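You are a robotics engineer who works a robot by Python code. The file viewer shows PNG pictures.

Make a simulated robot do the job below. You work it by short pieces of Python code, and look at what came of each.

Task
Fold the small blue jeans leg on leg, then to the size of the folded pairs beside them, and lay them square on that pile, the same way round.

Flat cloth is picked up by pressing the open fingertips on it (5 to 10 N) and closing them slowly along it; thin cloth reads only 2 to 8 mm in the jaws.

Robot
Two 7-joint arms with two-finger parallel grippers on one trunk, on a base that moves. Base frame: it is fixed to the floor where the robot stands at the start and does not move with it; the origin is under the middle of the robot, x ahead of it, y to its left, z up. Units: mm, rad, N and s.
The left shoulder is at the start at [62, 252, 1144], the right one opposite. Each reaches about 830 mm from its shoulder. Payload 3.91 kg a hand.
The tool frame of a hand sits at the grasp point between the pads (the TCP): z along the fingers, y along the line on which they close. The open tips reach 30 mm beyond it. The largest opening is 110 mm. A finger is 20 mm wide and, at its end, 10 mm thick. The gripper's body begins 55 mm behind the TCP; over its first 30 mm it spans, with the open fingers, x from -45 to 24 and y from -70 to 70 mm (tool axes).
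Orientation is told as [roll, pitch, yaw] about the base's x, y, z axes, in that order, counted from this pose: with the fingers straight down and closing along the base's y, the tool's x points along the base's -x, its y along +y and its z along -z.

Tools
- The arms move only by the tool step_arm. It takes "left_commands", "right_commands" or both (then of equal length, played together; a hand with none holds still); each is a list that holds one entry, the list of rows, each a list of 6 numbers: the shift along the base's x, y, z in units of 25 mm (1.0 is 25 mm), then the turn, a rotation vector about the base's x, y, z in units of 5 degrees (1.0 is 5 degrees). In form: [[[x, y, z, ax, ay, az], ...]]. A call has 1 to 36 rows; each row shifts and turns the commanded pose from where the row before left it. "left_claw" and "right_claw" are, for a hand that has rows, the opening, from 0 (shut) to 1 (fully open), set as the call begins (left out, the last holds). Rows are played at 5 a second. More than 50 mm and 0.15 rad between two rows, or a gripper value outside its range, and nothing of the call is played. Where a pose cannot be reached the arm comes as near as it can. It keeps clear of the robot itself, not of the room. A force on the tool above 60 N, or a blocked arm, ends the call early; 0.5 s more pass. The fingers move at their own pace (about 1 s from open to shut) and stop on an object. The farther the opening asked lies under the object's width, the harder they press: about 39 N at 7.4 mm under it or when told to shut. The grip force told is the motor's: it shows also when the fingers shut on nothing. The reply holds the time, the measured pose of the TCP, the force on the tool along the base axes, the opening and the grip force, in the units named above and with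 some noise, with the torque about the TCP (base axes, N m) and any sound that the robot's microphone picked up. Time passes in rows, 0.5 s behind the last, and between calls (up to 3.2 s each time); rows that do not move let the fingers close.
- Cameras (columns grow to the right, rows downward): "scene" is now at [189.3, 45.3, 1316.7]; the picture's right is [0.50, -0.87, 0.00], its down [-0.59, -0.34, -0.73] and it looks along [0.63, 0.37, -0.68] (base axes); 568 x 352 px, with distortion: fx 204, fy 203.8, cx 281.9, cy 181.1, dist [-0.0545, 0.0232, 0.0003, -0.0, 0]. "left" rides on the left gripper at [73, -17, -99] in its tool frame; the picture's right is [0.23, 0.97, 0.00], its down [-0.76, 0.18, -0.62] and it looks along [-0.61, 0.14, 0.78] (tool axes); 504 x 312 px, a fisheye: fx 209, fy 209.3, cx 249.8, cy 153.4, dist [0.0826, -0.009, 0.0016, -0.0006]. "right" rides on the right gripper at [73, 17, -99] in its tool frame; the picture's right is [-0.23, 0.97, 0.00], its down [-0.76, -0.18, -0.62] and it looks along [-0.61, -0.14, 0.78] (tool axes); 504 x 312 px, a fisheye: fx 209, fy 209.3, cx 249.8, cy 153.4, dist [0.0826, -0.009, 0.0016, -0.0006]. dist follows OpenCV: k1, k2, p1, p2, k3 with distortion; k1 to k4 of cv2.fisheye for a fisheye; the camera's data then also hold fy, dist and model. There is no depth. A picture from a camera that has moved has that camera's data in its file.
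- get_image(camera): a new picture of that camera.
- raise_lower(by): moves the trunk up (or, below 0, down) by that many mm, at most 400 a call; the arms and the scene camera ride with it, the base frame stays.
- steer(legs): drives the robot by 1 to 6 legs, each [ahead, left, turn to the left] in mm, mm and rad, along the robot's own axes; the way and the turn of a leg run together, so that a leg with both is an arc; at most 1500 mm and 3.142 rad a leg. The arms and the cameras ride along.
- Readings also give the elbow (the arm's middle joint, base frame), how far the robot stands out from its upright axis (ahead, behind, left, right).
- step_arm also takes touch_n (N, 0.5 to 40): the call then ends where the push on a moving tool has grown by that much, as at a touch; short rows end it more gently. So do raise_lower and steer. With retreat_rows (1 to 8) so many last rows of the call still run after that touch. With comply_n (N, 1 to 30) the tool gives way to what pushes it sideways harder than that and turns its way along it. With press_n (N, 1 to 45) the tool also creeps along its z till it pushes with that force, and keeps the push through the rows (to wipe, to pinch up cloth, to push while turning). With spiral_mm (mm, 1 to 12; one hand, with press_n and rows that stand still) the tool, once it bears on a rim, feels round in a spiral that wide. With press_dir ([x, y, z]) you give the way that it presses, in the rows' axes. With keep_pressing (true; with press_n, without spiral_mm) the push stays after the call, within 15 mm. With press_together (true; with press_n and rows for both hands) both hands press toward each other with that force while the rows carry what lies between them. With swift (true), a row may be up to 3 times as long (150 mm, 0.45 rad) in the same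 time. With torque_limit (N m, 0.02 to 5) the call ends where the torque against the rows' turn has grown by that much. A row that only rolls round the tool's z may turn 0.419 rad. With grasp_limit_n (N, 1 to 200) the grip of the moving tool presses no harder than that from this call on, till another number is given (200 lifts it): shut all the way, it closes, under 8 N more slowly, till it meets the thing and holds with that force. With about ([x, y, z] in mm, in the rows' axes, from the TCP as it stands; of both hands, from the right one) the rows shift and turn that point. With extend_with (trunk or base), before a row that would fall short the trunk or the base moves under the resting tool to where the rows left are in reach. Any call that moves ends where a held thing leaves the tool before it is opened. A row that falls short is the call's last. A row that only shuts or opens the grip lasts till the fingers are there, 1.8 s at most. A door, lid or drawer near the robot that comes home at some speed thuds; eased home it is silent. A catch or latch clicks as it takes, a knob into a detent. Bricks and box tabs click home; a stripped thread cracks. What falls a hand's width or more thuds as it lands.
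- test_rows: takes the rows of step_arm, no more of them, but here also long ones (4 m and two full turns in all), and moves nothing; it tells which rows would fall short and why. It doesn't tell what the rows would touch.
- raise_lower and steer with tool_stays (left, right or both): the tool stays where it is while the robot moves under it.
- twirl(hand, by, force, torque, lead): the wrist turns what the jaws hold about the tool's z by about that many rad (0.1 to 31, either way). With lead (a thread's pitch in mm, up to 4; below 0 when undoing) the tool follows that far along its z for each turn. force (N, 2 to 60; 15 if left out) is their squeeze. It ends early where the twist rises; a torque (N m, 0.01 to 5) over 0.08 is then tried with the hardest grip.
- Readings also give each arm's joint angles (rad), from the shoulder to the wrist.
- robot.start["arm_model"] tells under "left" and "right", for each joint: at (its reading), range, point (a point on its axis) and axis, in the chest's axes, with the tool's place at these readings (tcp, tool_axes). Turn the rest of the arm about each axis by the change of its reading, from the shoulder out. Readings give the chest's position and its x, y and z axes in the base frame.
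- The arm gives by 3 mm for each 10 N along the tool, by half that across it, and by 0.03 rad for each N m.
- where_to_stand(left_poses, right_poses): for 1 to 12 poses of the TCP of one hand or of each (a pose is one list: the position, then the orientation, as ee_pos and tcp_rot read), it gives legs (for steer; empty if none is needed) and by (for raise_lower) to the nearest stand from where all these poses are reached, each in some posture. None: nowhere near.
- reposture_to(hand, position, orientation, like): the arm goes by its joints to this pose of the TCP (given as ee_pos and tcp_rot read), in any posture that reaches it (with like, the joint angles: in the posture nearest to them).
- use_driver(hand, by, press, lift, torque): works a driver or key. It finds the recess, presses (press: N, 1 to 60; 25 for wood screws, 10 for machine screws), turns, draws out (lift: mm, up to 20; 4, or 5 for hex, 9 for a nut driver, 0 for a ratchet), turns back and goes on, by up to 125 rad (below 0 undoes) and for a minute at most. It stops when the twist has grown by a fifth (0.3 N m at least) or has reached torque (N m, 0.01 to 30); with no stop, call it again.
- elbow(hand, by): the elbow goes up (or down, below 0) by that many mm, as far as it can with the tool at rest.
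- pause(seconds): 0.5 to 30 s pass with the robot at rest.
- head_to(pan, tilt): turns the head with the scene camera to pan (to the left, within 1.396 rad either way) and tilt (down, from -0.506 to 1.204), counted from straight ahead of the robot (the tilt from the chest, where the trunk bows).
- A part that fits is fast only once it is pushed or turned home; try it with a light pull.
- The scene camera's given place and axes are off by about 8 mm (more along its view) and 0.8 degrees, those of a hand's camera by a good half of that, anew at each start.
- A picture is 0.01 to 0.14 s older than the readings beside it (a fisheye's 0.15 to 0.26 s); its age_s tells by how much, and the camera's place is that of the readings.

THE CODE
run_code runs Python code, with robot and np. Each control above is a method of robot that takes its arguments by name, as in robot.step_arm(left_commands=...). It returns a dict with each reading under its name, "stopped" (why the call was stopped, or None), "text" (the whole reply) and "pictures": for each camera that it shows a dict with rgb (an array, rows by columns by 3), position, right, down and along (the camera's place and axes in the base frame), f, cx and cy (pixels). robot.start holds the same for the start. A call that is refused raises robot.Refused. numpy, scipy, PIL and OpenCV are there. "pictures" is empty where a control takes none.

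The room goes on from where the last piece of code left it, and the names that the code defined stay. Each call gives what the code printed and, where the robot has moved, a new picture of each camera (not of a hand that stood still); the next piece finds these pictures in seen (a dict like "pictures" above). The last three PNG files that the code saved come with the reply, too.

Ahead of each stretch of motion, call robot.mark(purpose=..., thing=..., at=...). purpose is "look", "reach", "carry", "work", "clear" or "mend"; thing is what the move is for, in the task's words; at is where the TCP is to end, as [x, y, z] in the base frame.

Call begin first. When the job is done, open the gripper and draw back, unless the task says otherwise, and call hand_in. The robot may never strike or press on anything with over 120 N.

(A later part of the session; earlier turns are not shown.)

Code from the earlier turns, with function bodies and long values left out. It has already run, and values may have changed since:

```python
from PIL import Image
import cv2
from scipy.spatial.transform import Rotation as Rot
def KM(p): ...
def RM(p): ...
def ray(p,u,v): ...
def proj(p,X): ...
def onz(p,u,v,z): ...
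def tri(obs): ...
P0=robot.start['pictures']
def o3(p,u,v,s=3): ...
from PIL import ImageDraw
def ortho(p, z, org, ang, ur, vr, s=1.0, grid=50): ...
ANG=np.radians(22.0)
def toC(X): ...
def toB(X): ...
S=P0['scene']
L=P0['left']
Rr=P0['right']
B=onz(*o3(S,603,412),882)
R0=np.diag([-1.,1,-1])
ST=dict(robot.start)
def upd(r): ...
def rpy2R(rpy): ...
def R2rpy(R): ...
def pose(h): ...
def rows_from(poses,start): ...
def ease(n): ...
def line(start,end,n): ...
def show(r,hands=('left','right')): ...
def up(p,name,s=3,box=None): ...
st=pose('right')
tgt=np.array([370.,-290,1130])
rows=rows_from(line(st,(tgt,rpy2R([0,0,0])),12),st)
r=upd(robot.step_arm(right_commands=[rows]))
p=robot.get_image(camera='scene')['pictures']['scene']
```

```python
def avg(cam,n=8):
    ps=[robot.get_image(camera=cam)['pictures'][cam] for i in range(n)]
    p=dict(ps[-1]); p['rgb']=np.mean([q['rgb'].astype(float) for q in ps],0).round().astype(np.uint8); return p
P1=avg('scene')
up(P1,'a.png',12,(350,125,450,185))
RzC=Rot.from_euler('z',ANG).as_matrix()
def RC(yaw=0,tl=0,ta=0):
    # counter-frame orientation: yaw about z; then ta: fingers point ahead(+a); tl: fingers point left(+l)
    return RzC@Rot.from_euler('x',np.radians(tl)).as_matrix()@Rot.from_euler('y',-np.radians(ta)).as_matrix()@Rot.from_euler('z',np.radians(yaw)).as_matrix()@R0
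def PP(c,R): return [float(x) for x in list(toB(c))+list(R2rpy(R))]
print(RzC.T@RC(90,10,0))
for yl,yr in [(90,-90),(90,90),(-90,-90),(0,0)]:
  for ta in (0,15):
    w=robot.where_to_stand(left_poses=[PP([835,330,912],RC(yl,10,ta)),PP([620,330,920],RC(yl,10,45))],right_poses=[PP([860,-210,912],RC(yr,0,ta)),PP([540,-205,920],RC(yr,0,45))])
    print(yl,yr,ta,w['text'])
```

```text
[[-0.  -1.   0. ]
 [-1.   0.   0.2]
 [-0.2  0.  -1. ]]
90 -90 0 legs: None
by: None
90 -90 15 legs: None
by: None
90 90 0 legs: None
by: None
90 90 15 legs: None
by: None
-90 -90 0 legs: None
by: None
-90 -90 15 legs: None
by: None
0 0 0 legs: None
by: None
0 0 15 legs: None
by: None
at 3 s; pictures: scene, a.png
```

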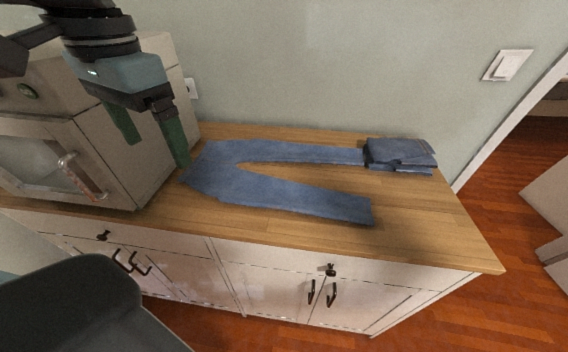

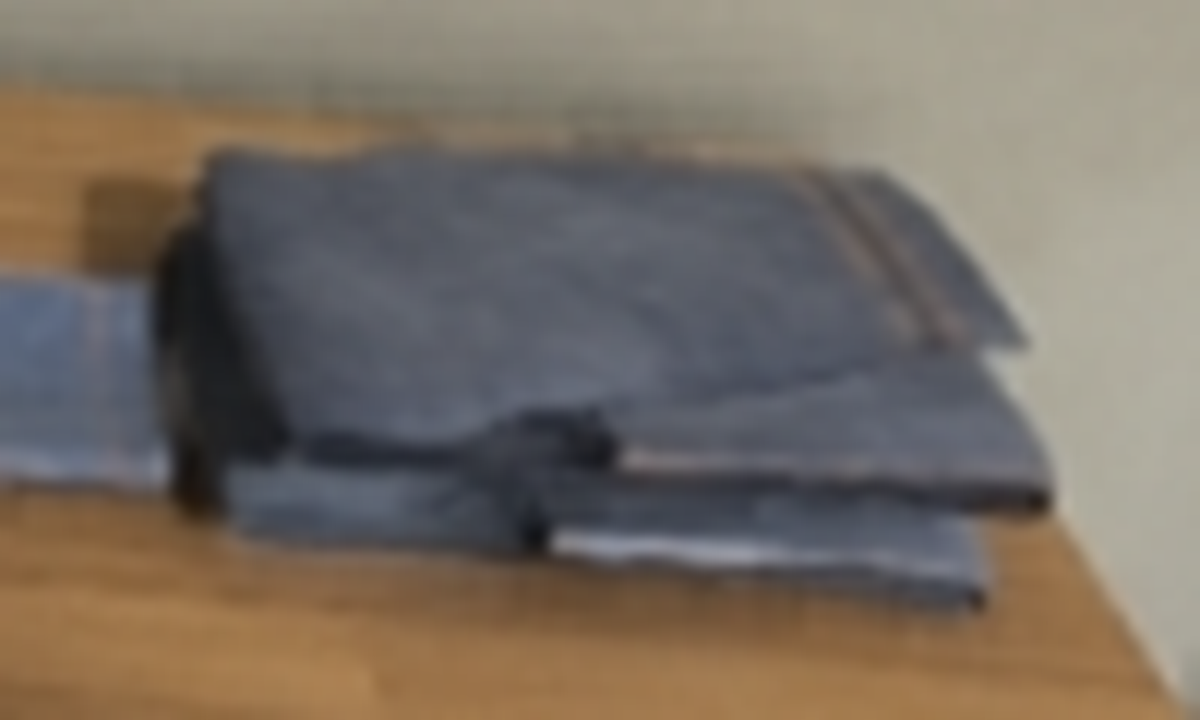

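```python
for c,R in [([835,330,912],RC(90,10,15)),([835,330,912],RC(0,0,30)),([620,330,920],RC(90,10,45)),([620,330,920],RC(0,0,0))]:
    print('L',c,robot.where_to_stand(left_poses=[PP(c,R)])['text'].replace('\n',' '))
for c,R in [([860,-210,912],RC(-90,0,15)),([860,-210,912],RC(90,0,15)),([860,-210,912],RC(0,0,30)),([540,-205,920],RC(-90,0,45)),([540,-205,920],RC(90,0,45)),([540,-205,920],RC(0,0,0)),([835,-400,980],RC(0,45,0))]:
    print('R',c,robot.where_to_stand(right_poses=[PP(c,R)])['text'].replace('\n',' '))
```

```text
L [835, 330, 912] legs: [[75.0, 150.0, 0.0]] by: 0.0
L [835, 330, 912] legs: [[75.0, 75.0, 0.0]] by: 0.0
L [620, 330, 920] legs: [] by: 0.0
L [620, 330, 920] legs: [] by: 0.0
R [860, -210, 912] legs: [[150.0, 0.0, 0.0], [0.0, 0.0, 1.047]] by: 0.0
R [860, -210, 912] legs: [[150.0, 0.0, 0.0], [0.0, 0.0, 1.047]] by: 0.0
R [860, -210, 912] legs: [[150.0, 75.0, 0.0], [0.0, 0.0, 0.524]] by: 0.0
R [540, -205, 920] legs: [] by: 0.0
R [540, -205, 920] legs: [] by: 0.0
R [540, -205, 920] legs: [[75.0, 0.0, 0.0]] by: 0.0
R [835, -400, 980] legs: [[225.0, -150.0, 0.0], [0.0, 0.0, 1.047]] by: 0.0
at 3 s; pictures: scene
```

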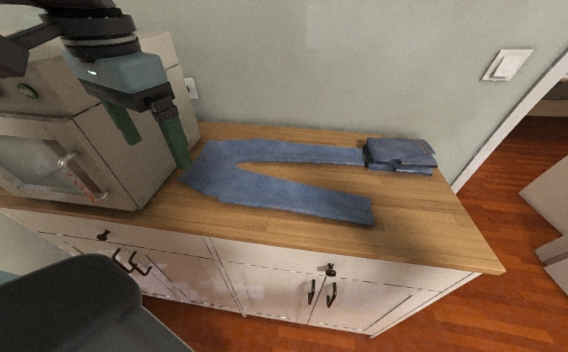

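```python
ims=[ortho(p,0,[0,0],0,(0,700),(-500,600),0.7,100) for p in (P0['right'],P0['left'],robot.get_image(camera='right')['pictures']['right'],P1)]
W=Image.new('RGB',(ims[0].width*2,ims[0].height*2))
for i,im in enumerate(ims): W.paste(im,((i%2)*im.width,(i//2)*im.height))
W.save('a.png')
AM=robot.start['arm_model']
def fk_chest(h,q):
    m=AM[h]; T=np.eye(4); pts=[]; axs=[]
    for i in range(7):
        p=np.array(m['point'][i]);ax=np.array(m['axis'][i]);ax=ax/np.linalg.norm(ax)
        pts.append(T[:3,:3]@p+T[:3,3]); axs.append(T[:3,:3]@ax)
        R=Rot.from_rotvec(ax*(q[i]-m['at'][i])).as_matrix(); Ti=np.eye(4);Ti[:3,:3]=R;Ti[:3,3]=p-R@p; T=T@Ti
    return T[:3,:3]@np.array(m['tcp'])+T[:3,3], T[:3,:3]@np.array(m['tool_axes']).T, np.array(pts), np.array(axs)
def fk(h,q,chest=None):
    cp,ca=chest if chest else (np.array(ST['chest position']),np.array(ST['chest axes']).T)
    p,R,pts,axs=fk_chest(h,q); return cp+ca@p, ca@R, cp+pts@ca.T, axs@ca.T
for h in ('left','right'):
    p,R,pts,_=fk(h,ST[h+'_joint angles']); print(p,ST[h+'_ee_pos'],R2rpy(R)*57.3); print(pts)
```

```text
[ 327.1  347.4 1165.7] [327.1, 347.0, 1165.9] [ 0.  -0.1 -0.1]
[[  62.1  182.1 1143.5]
 [  62.1  252.1 1143.5]
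 [  57.   334.7 1199.3]
 [  72.3  521.6 1340.7]
 [ 163.4  477.6 1359.1]
 [ 326.6  347.4 1355.7]
 [ 326.8  347.4 1300.7]]
[ 369.3 -290.7 1130.1] [369.4, -290.6, 1129.7] [0.2 0.  0.2]
[[  62.1 -181.9 1143.5]
 [  62.1 -251.9 1143.5]
 [ 103.2 -341.7 1158.3]
 [ 222.1 -538.2 1207.5]
 [ 284.8 -469.7 1251.6]
 [ 369.3 -291.3 1320.1]
 [ 369.3 -291.2 1265.1]]
at 3 s; pictures: a.png
```

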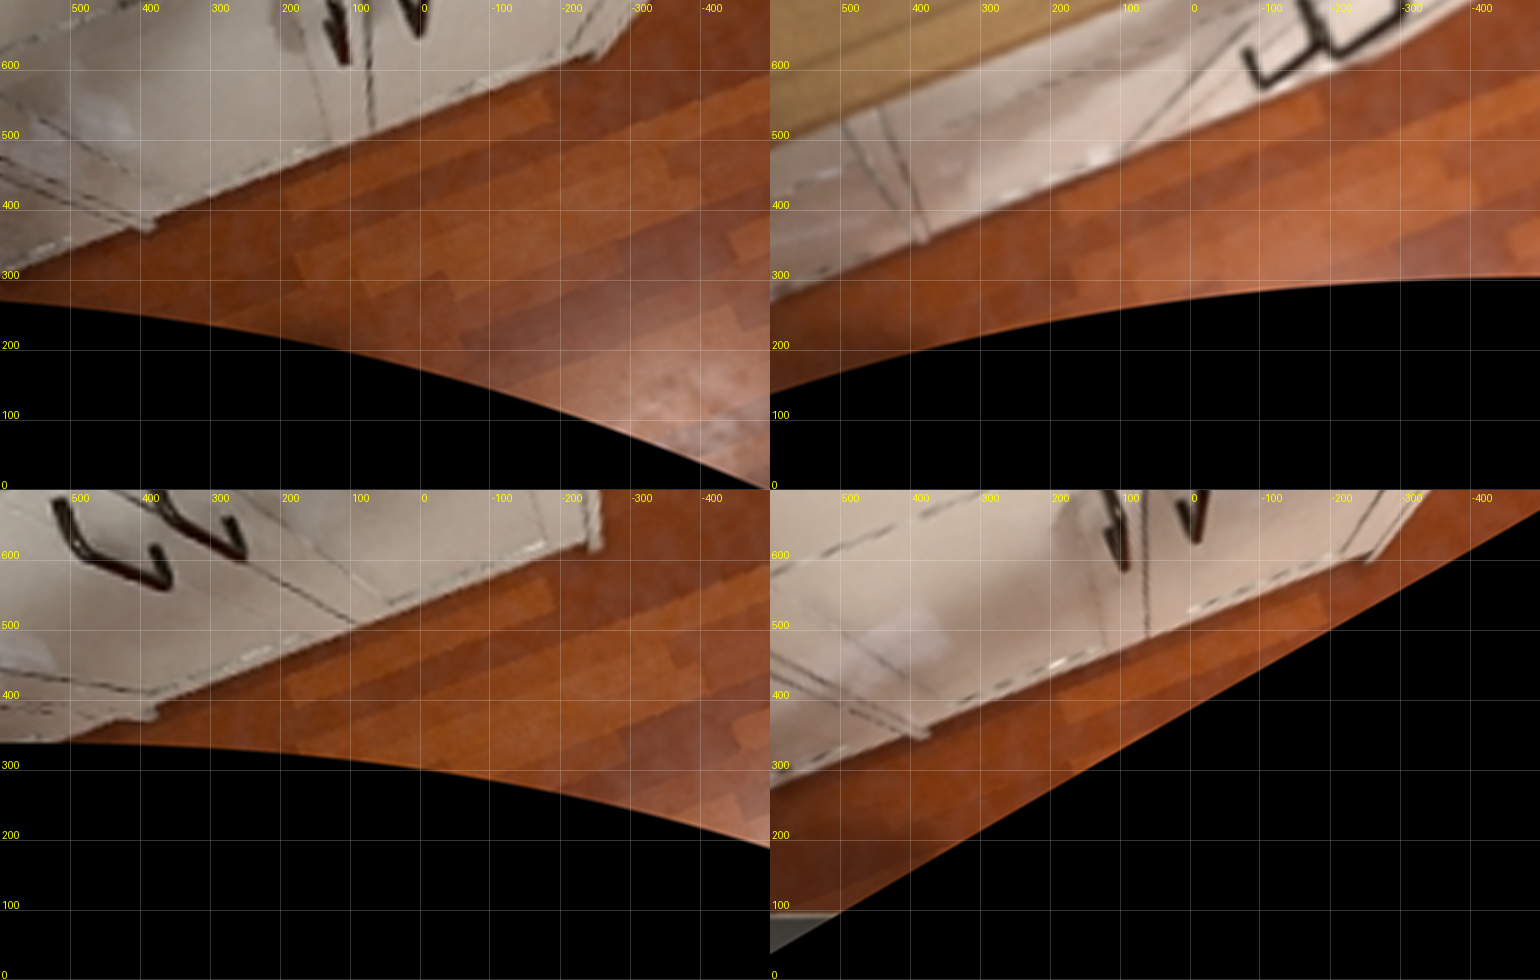

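```python
robot.mark(purpose='look',thing='counter with the jeans and the front of the base',at=ST['right_ee_pos'])
r=upd(robot.head_to(pan=0.0,tilt=1.0))
P2=avg('scene',4); print(P2['position'],P2['along']*100)
up(P2,'a.png')
```

```text
[ 186.6   -0.1 1294.9] [ 54.1  -0.1 -84.1]
at 4 s; pictures: scene, a.png
```

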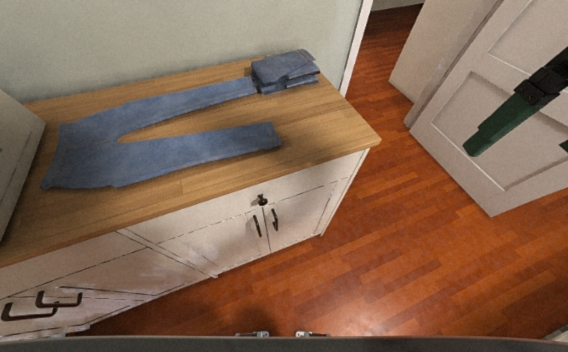

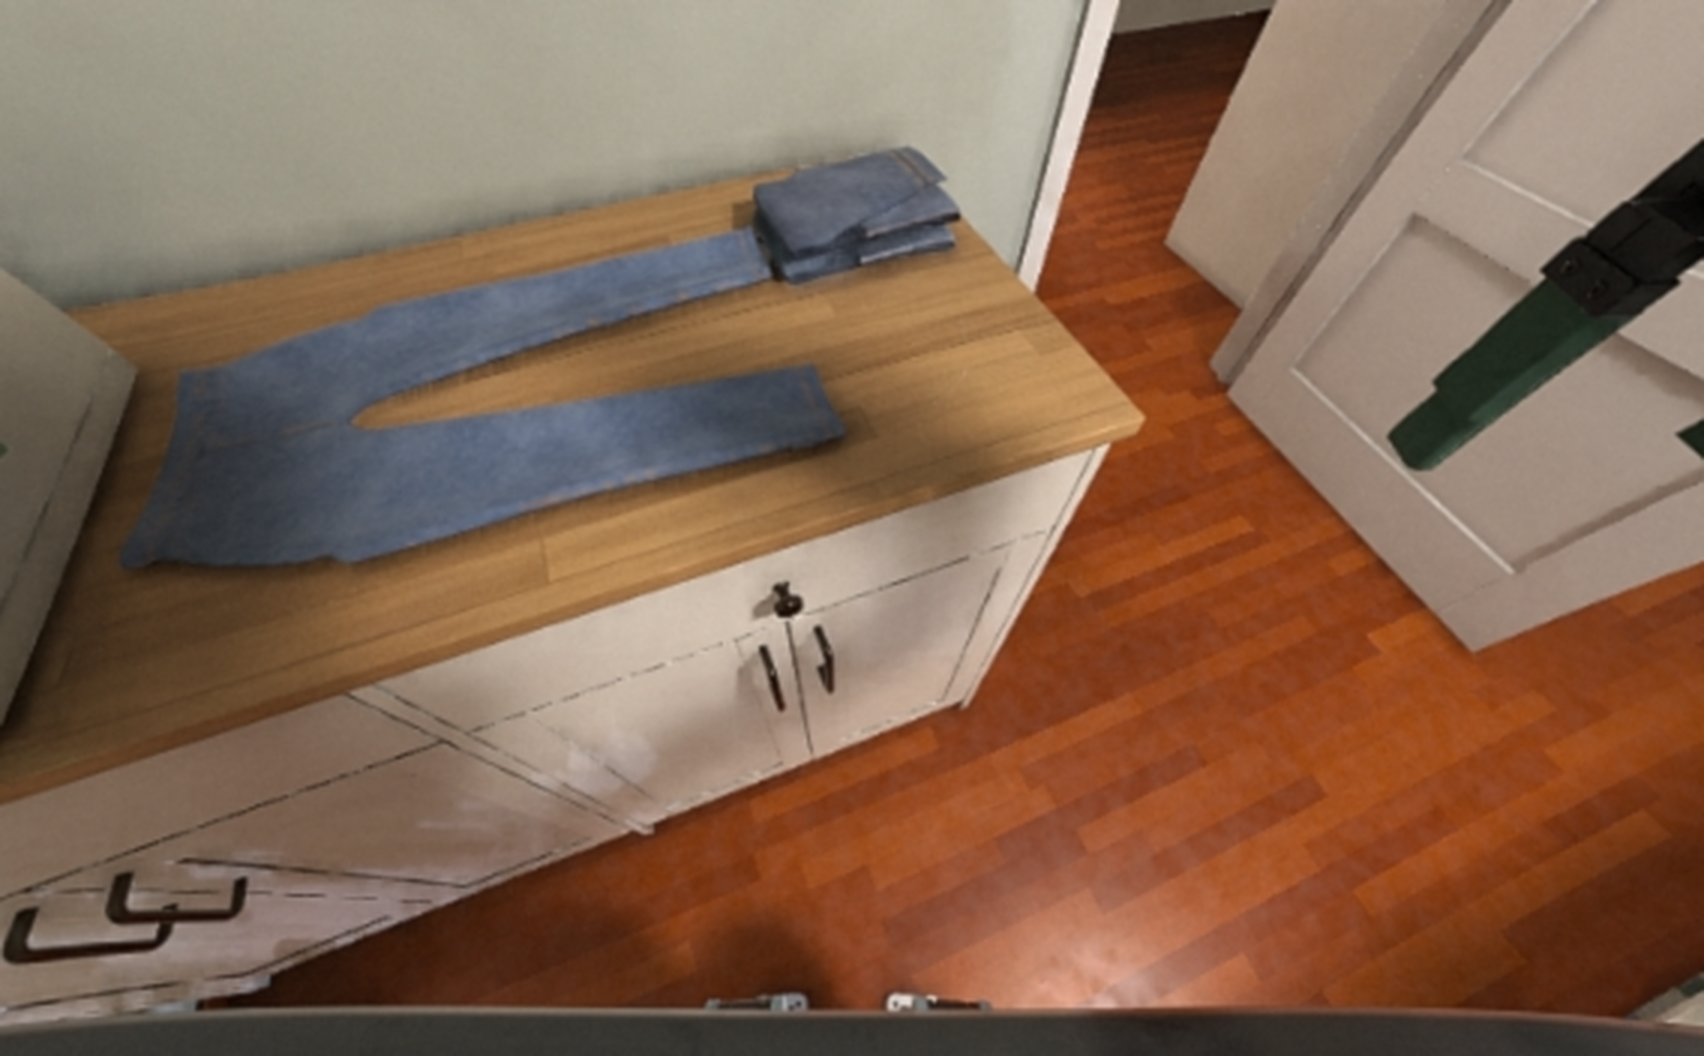

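```python
def leg_to(a,l,head=None):
    head=ANG if head is None else head
    x,y,h=ST['robot x, y, heading']; T=toB([a,l,0])[:2]-[x,y]
    d=np.array([np.cos(h)*T[0]+np.sin(h)*T[1],-np.sin(h)*T[0]+np.cos(h)*T[1]]); th=head-h
    if abs(th)>1e-4:
        V=np.array([[np.sin(th),-(1-np.cos(th))],[1-np.cos(th),np.sin(th)]])/th; d=np.linalg.solve(V,d)
    return [float(d[0]),float(d[1]),float(th)]
print('door corner',toC(onz(*o3(P2,1475,650),0)),toC(onz(*o3(P2,1228,395),0)))
lg=leg_to(210,-70); print(lg)
robot.mark(purpose='reach',thing='small blue jeans',at=toB([580,-360,1130]).tolist())
r=upd(robot.steer(legs=[lg])); print(r['text']); show(r)
P3=avg('scene',8); up(P3,'a.png'); ortho(P3,885,[0,0],ANG,(420,1020),(-520,450),1.6,50).save('b.png')
print(toC(P3['position']))
```

```text
door corner [  123.7 -1630.8     0. ] [ 1011.4 -1668.9     0. ]
[222.64098520662645, -26.45565608846704, 0.3879724354387525]
time: 12.0
left_ee_pos: [391.1, 439.3, 1165.6]
left_tcp_rot: [0.0, -0.002, 0.311]
left_wrist_force: [0.3, -0.5, 0.3]
left_wrist_torque: [0.07, 0.04, 0.0]
left_finger_gap: 109.9
left_finger_force: 0.1
left_joint angles: [0.548, 2.168, 0.344, 2.171, 2.3, -1.553, 0.672]
left_elbow: [94.0, 526.9, 1341.0]
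right_ee_pos: [626.9, -154.4, 1129.4]
right_tcp_rot: [0.003, 0.002, 0.314]
right_wrist_force: [-0.1, -0.2, -0.4]
right_wrist_torque: [0.01, -0.01, 0.01]
right_finger_gap: 109.9
right_finger_force: 0.1
right_joint angles: [2.372, 1.115, -1.363, 2.154, -1.138, 1.902, -2.016]
right_elbow: [562.1, -435.0, 1206.9]
trunk travel left (down, up): [-406.0, 108.0]
robot x, y, heading: [183.4, 9.0, 0.308]
stands out: [420.0, 290.0, 600.0, 610.0]
chest position: [228.1, 22.2, 1152.2]
chest axes: [[0.854, 0.2751, -0.4415], [-0.3064, 0.9519, 0.0003], [0.4204, 0.1351, 0.8973]]
head pan, tilt: [-0.002, 0.998]
stops so far: 1
stopped in leg 1: the robot was blocked (base on something outside, ahead, 0.07 m up); the commanded pose is now the measured one
stopped: stopped in leg 1: the robot was blocked (base on something outside, ahead, 0.07 m up); the commanded pose is now the measured one t 12.0
left C [ 527.2  260.8 1165.6] rpy [ 0.  -0.1 17.8] F [0.3, -0.5, 0.3] gap 109.9 0.1 elbowC [ 284.5  453.3 1341. ]
right C [ 523.4 -378.  1129.4] rpy [ 0.2  0.1 18. ] F [-0.1, -0.2, -0.4] gap 109.9 0.1 elbowC [ 358.2 -613.9 1206.9]
[ 362.   -75.3 1294.8]
at 12 s; pictures: scene, right, left, a.png, b.png
```

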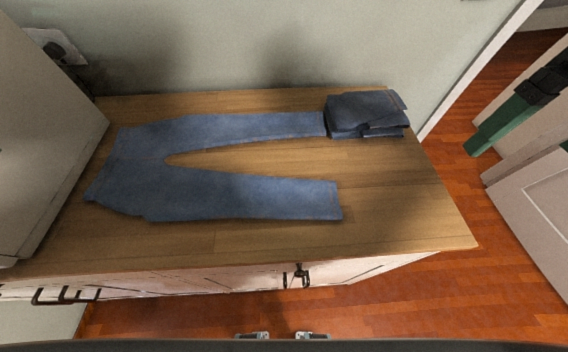

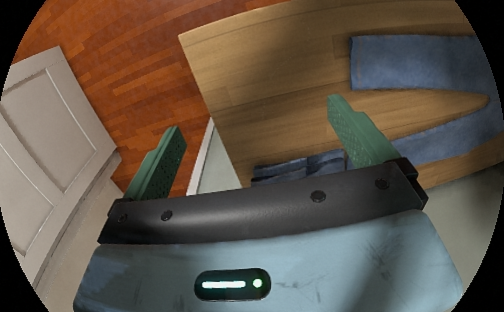

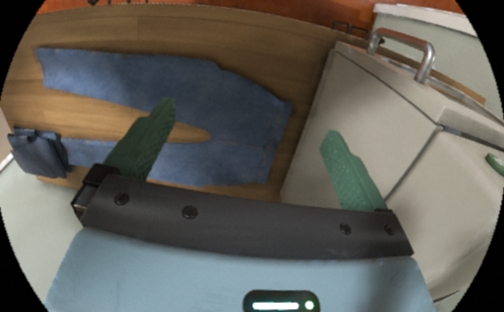

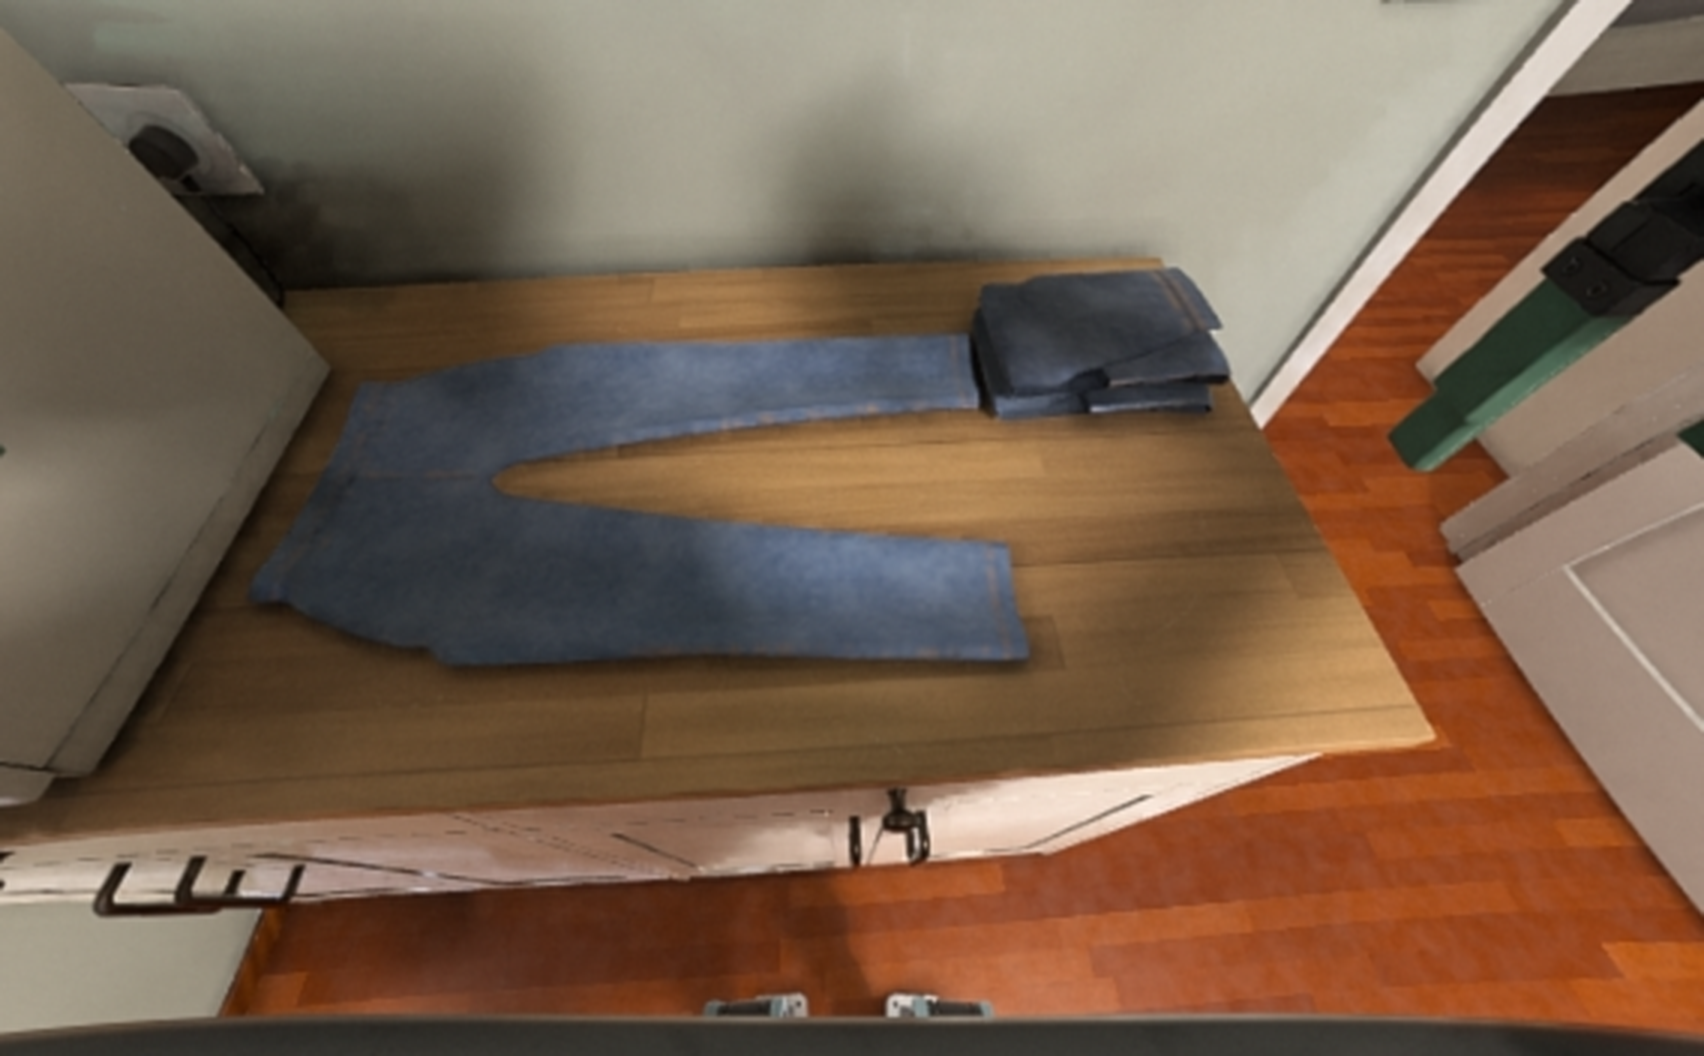

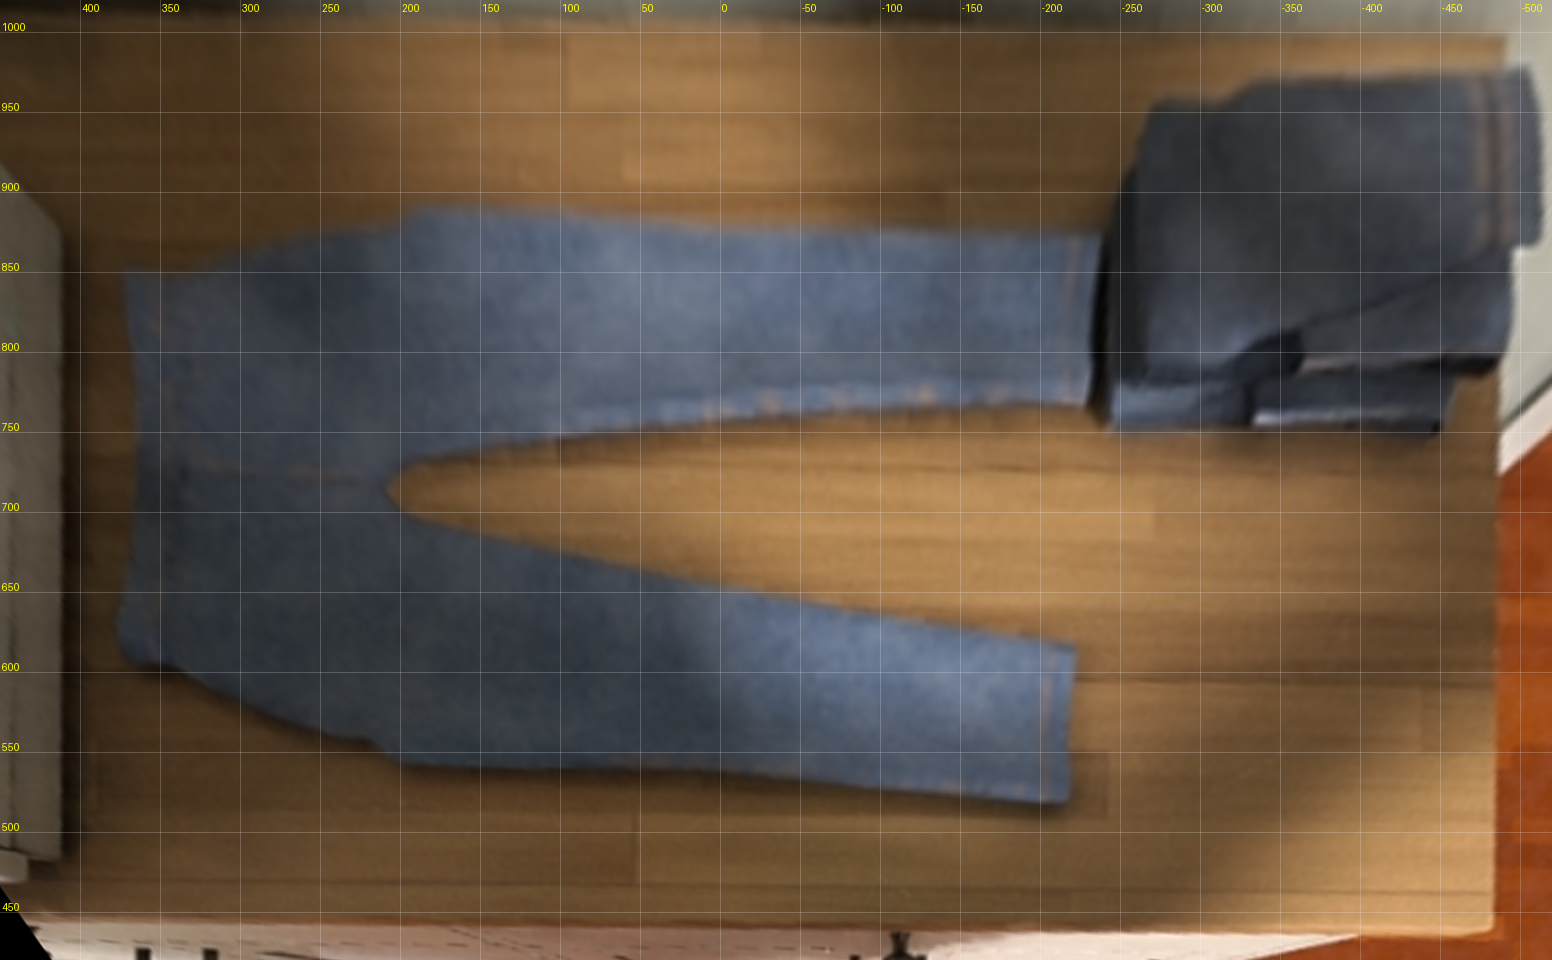

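```python
L3=avg('left',6);R3=avg('right',6)
ortho(L3,885,[0,0],ANG,(420,1020),(-520,450),1.6,50).save('a.png')
ortho(R3,885,[0,0],ANG,(420,1020),(-520,450),1.6,50).save('b.png')
up(L3,'c.png')
st=pose('right')
for c,R in [([855,-205,912],RC(-90,20,0)),([855,-205,912],RC(0,0,20))]:
    print(robot.test_rows(right_commands=[rows_from(line(st,(toB(c),R),20),st)])['text'])
m=AM['right']
for q4 in (0.035,0.3,0.5,0.7,1.0,2.513):
    q=np.array(m['at']);q[3]=q4; pts=fk_chest('right',q)[2]; print(q4,np.linalg.norm(pts[5]-pts[1]))
```

```text
every row is in reach
every row is in reach
0.035 640.9642966259363
0.3 641.7939405397906
0.5 634.9754273760537
0.7 621.8229996420762
1.0 590.5243535184547
2.513 256.0171903797681
at 12 s; pictures: scene, a.png, b.png, c.png
```

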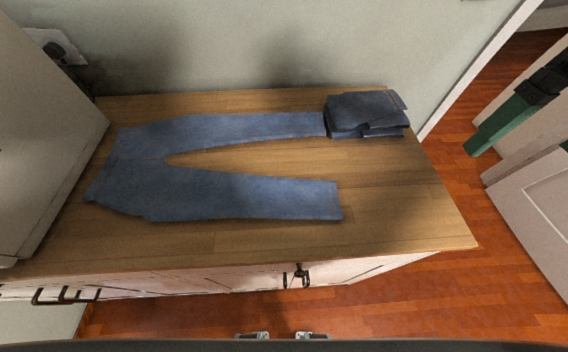

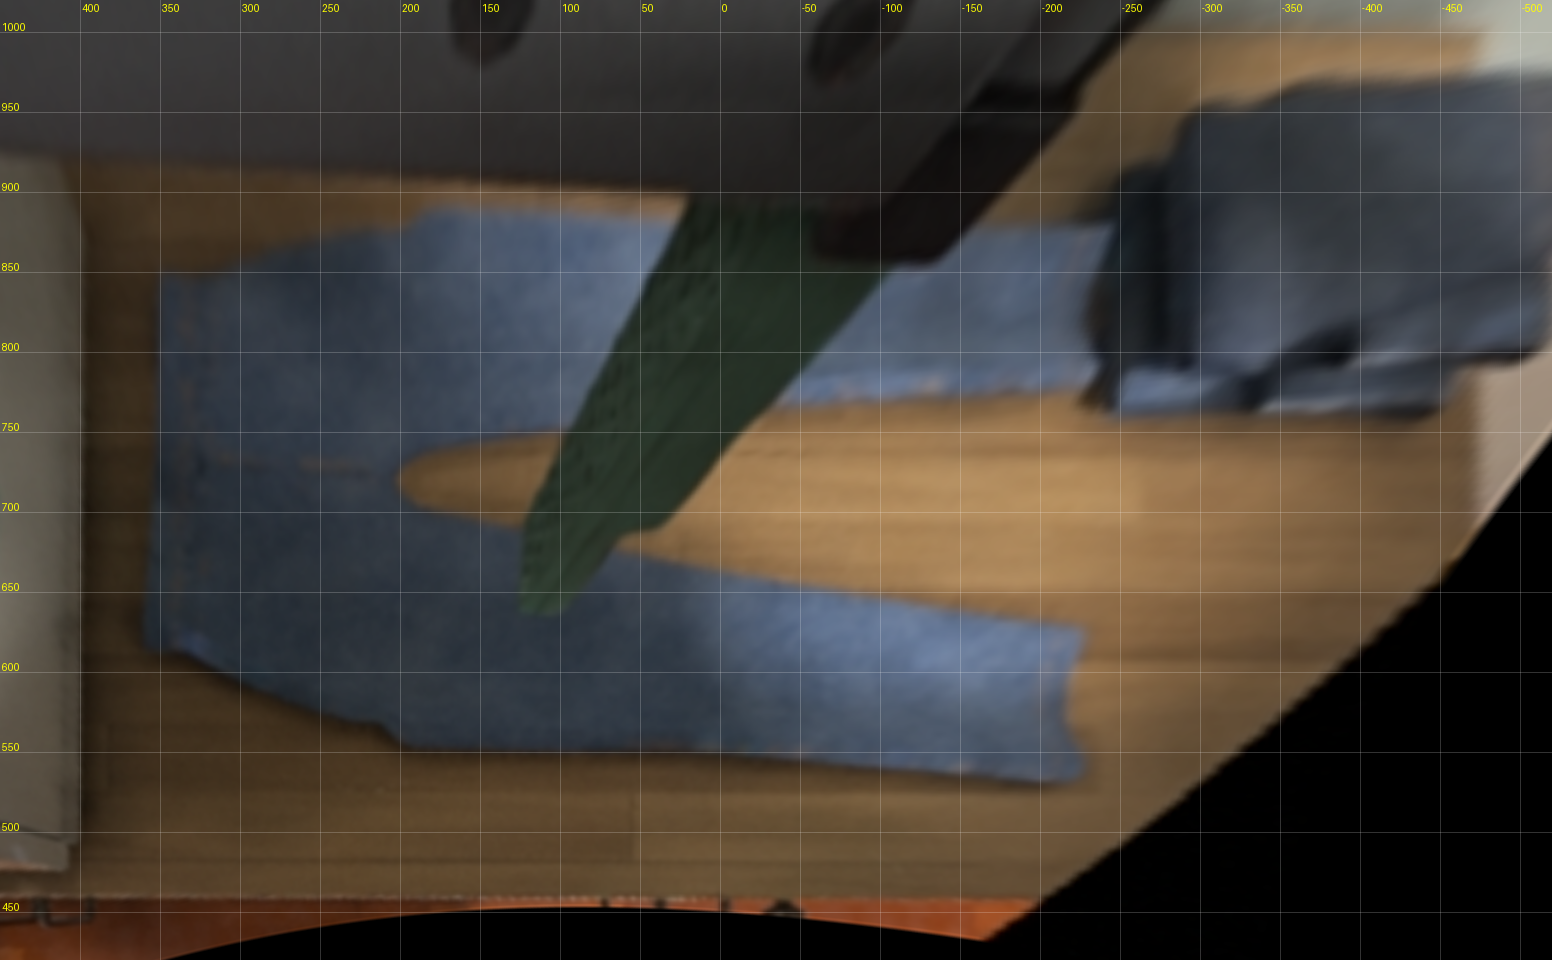

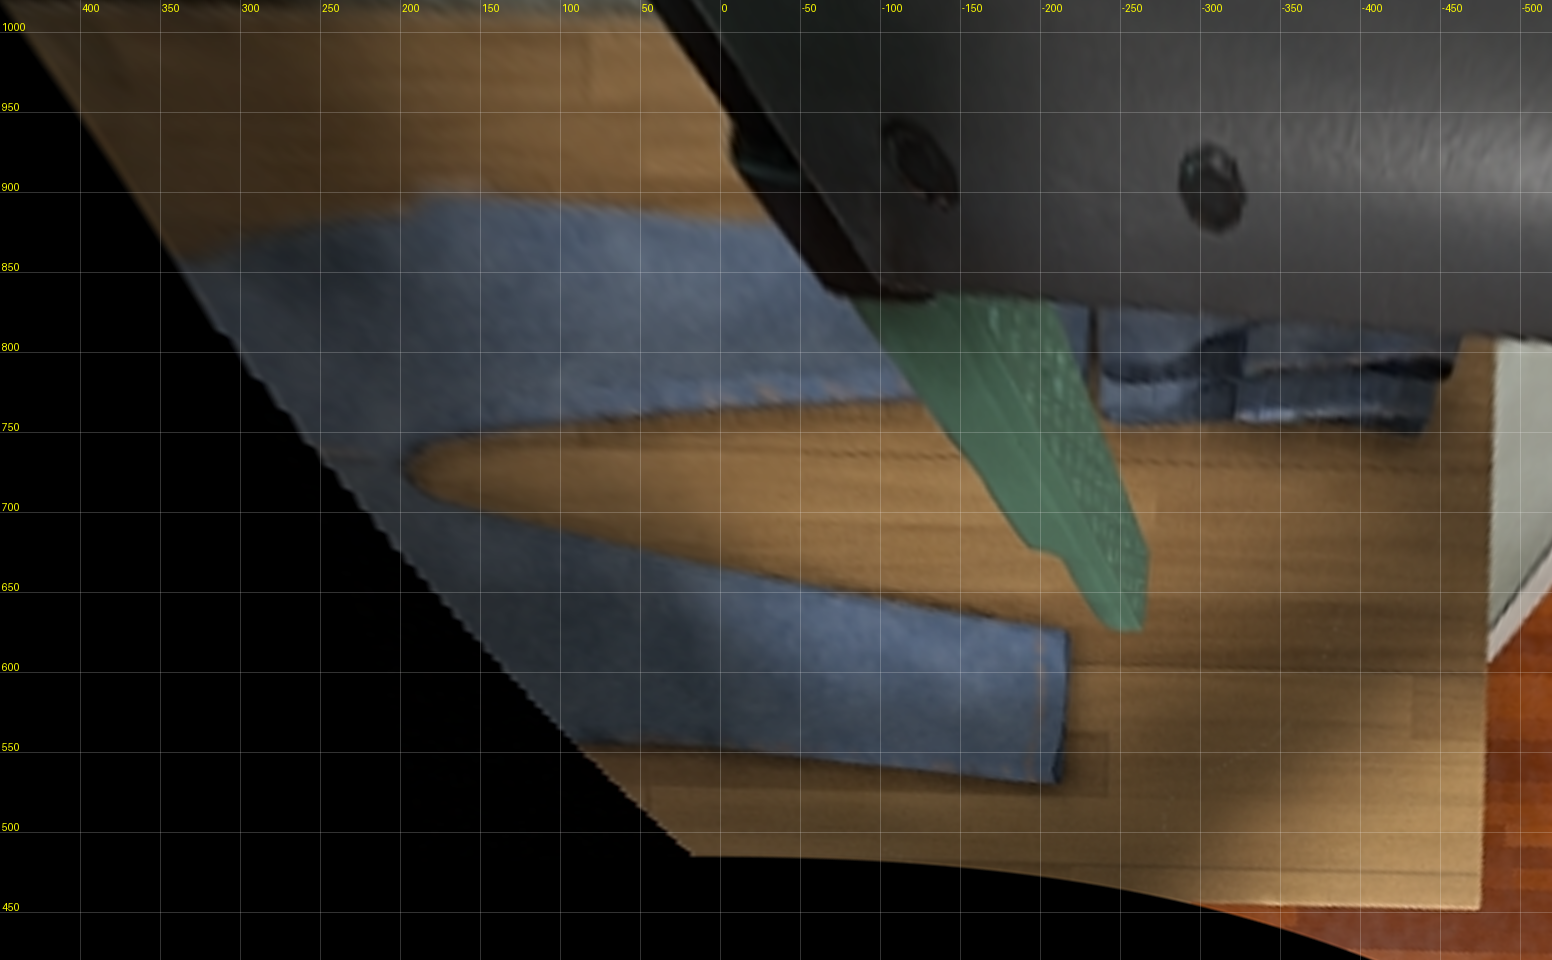

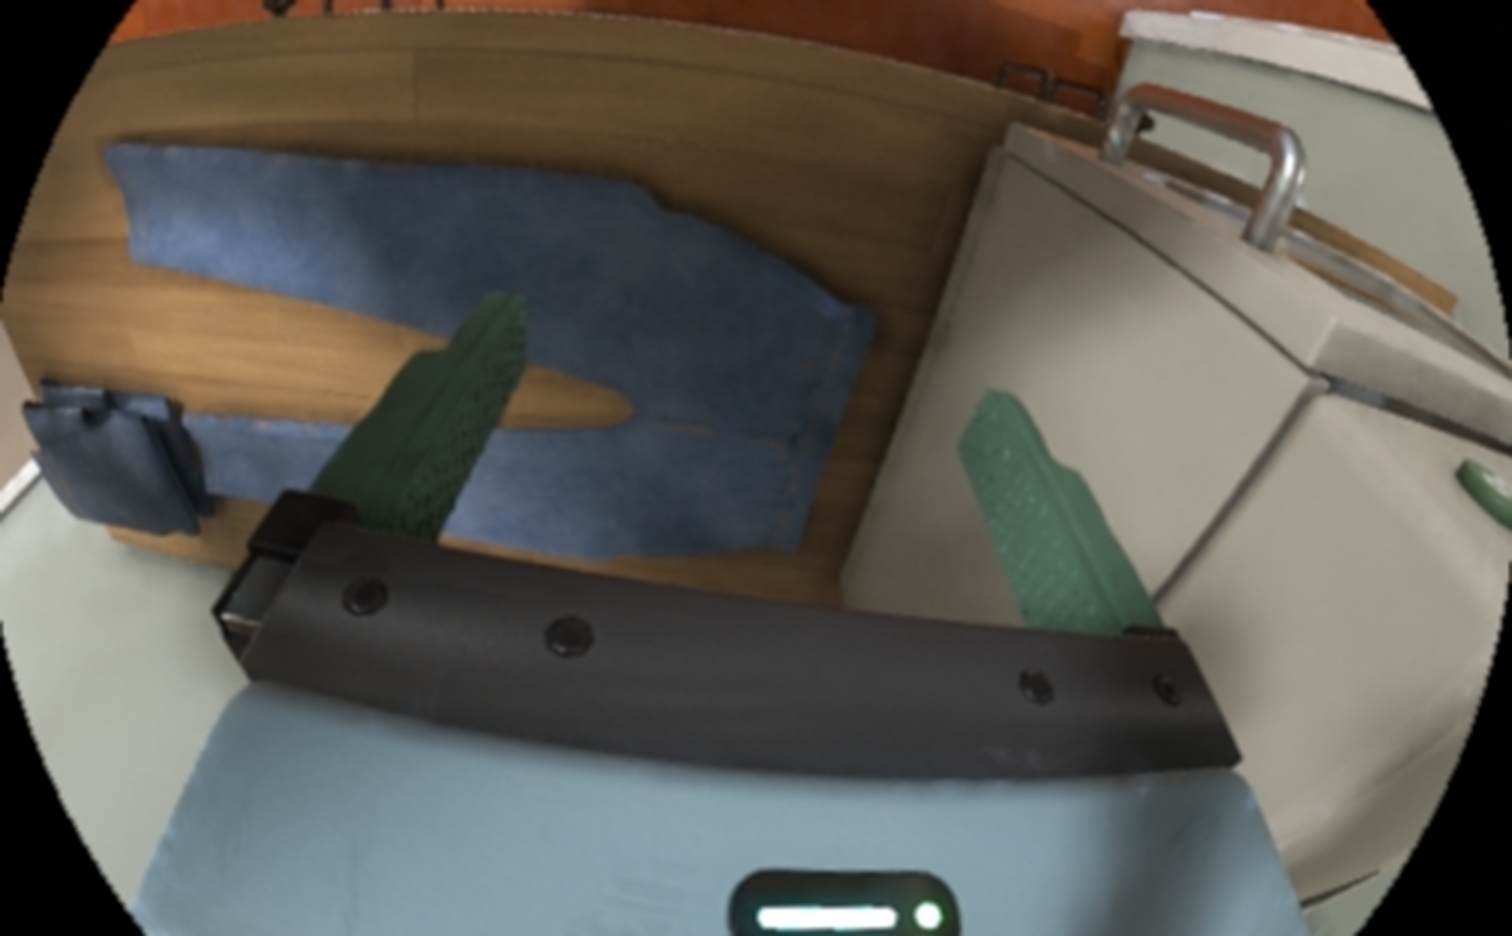

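```python
from scipy.optimize import least_squares
def pix(p,a,l,z=885): return proj(p,toB([a,l,z]))[0]
def opx(p,x,y): return pix(p,1020-y/1.6,450-x/1.6)
# features read off the three top-down pictures (picture px)
F={ 'j53top':dict(scene=(637,812),left=(633,793),right=(648,787)),
    'j242top':dict(scene=(1107,751),right=(1107,733)),
    'j242bot':dict(scene=(1106,815),right=(1107,795)),
    'j272':dict(scene=(1155,468),left=(1141,455),right=(1156,459)),
    'corner':dict(scene=(1494,931),right=(1479,909)),
    'backcorner':dict(scene=(1507,37),left=(1483,32)),
    'j53bot':dict(scene=(637,883),left=(633,862)),
    'j98':dict(scene=(567,111),right=(592,106)),
    'j380':dict(scene=(97,797),left=(107,783)),
  }
Fc={'crotch':dict(scene=(386,488),left=(396,481),right=(403,469)),
    'nearhem_out':dict(scene=(1070,803),right=(1060,783)),
    'nearhem_in':dict(scene=(1077,647),left=(1085,628),right=(1070,633)),
    'waist_far':dict(scene=(122,269),left=(160,270)),
    'waist_near':dict(scene=(120,655),left=(142,648)),
    'notch':dict(scene=(375,741),left=(381,724))}
PS=dict(scene=P3,left=L3,right=R3); cams=['scene','left','right']
def corr(p,x):
    q=dict(p); R=RM(p); q['position']=p['position']+R@x[:3]; R2=R@Rot.from_rotvec(np.radians(x[3:6])).as_matrix()
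    q['right'],q['down'],q['along']=R2.T; return q
obs=[(n,c,opx(PS[c],*xy)) for D in (F,Fc) for n,d in D.items() for c,xy in d.items()]
names=list(F)+list(Fc)
X0=[]
for n in names:
    d={**F,**Fc}[n]['scene']; X0+=[1020-d[1]/1.6,450-d[0]/1.6,0 if n in F else 8]
def resid(v,zt=None):
    cx={c:corr(PS[c],v[i*6:i*6+6]) for i,c in enumerate(cams)}; z=v[18]; X=v[19:].reshape(-1,3); out=[]
    for n,c,uv in obs:
        x=X[names.index(n)]; out+=list((proj(cx[c],toB([x[0],x[1],z+x[2]]))[0]-uv)/(0.5 if n in F else 0.8))
    for i,n in enumerate(names): out.append(X[i,2]/0.05 if n in F else (X[i,2]-8)/5)
    out+=list(v[:6]/[6,6,12,.6,.6,.6])+list(v[6:12]/[3,3,5,.35,.35,.35])+list(v[12:18]/[3,3,5,.35,.35,.35])
    if zt: out.append((z-zt)/1.5)
    return np.array(out)
s=least_squares(resid,np.r_[np.zeros(18),880,X0]); v=s.x
print(s.cost,v[:18].reshape(3,6),v[18]); 
for n,x in zip(names,v[19:].reshape(-1,3)): print(n,x)
CAL={c:v[i*6:i*6+6] for i,c in enumerate(cams)}; ZT=v[18]
ortho(corr(P3,CAL['scene']),ZT+8,[0,0],ANG,(420,1020),(-520,450),1.6,50).save('a.png')
print(toC(fk('right',ST['right_joint angles'])[2]),toC(fk('left',ST['left_joint angles'])[2]))
```

```text
10.343391764241655 [[-1.9 -5.3 15.8 -0.   0.   0.1]
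 [-0.  -0.3  0.2 -0.1 -0.   0.4]
 [-0.7 -0.9 -3.1 -0.1  0.1 -0.4]] 877.9183568771155
j53top [524.4  52.3   0. ]
j242top [ 561.3 -239.4    0. ]
j242bot [ 521.7 -239.3   -0. ]
j272 [ 736.9 -269.5    0. ]
corner [ 449.9 -478.9    0. ]
backcorner [1002.9 -487.3   -0. ]
j53bot [480.6  52.2  -0. ]
j98 [959.4  93.7  -0. ]
j380 [533.5 386.6  -0. ]
crotch [720.6 202.5   5.7]
nearhem_out [ 526.6 -213.3    8.9]
nearhem_in [ 620.9 -218.7    9.8]
waist_far [840.1 348.7  17.5]
waist_near [615.4 361.3   9.4]
notch [567.7 212.1   4. ]
[[ 224.5 -247.7 1143.3]
 [ 219.4 -317.5 1143.3]
 [ 254.2 -409.9 1158.1]
 [ 358.9 -614.3 1207.3]
 [ 426.4 -550.5 1251.3]
 [ 523.5 -378.7 1319.8]
 [ 523.5 -378.5 1264.8]] [[ 250.9  115.4 1143.4]
 [ 256.   185.2 1143.4]
 [ 256.9  267.9 1199.4]
 [ 285.9  453.2 1340.8]
 [ 373.6  402.6 1359.1]
 [ 526.9  261.  1355.5]
 [ 527.   261.  1300.6]]
at 12 s; pictures: a.png
```

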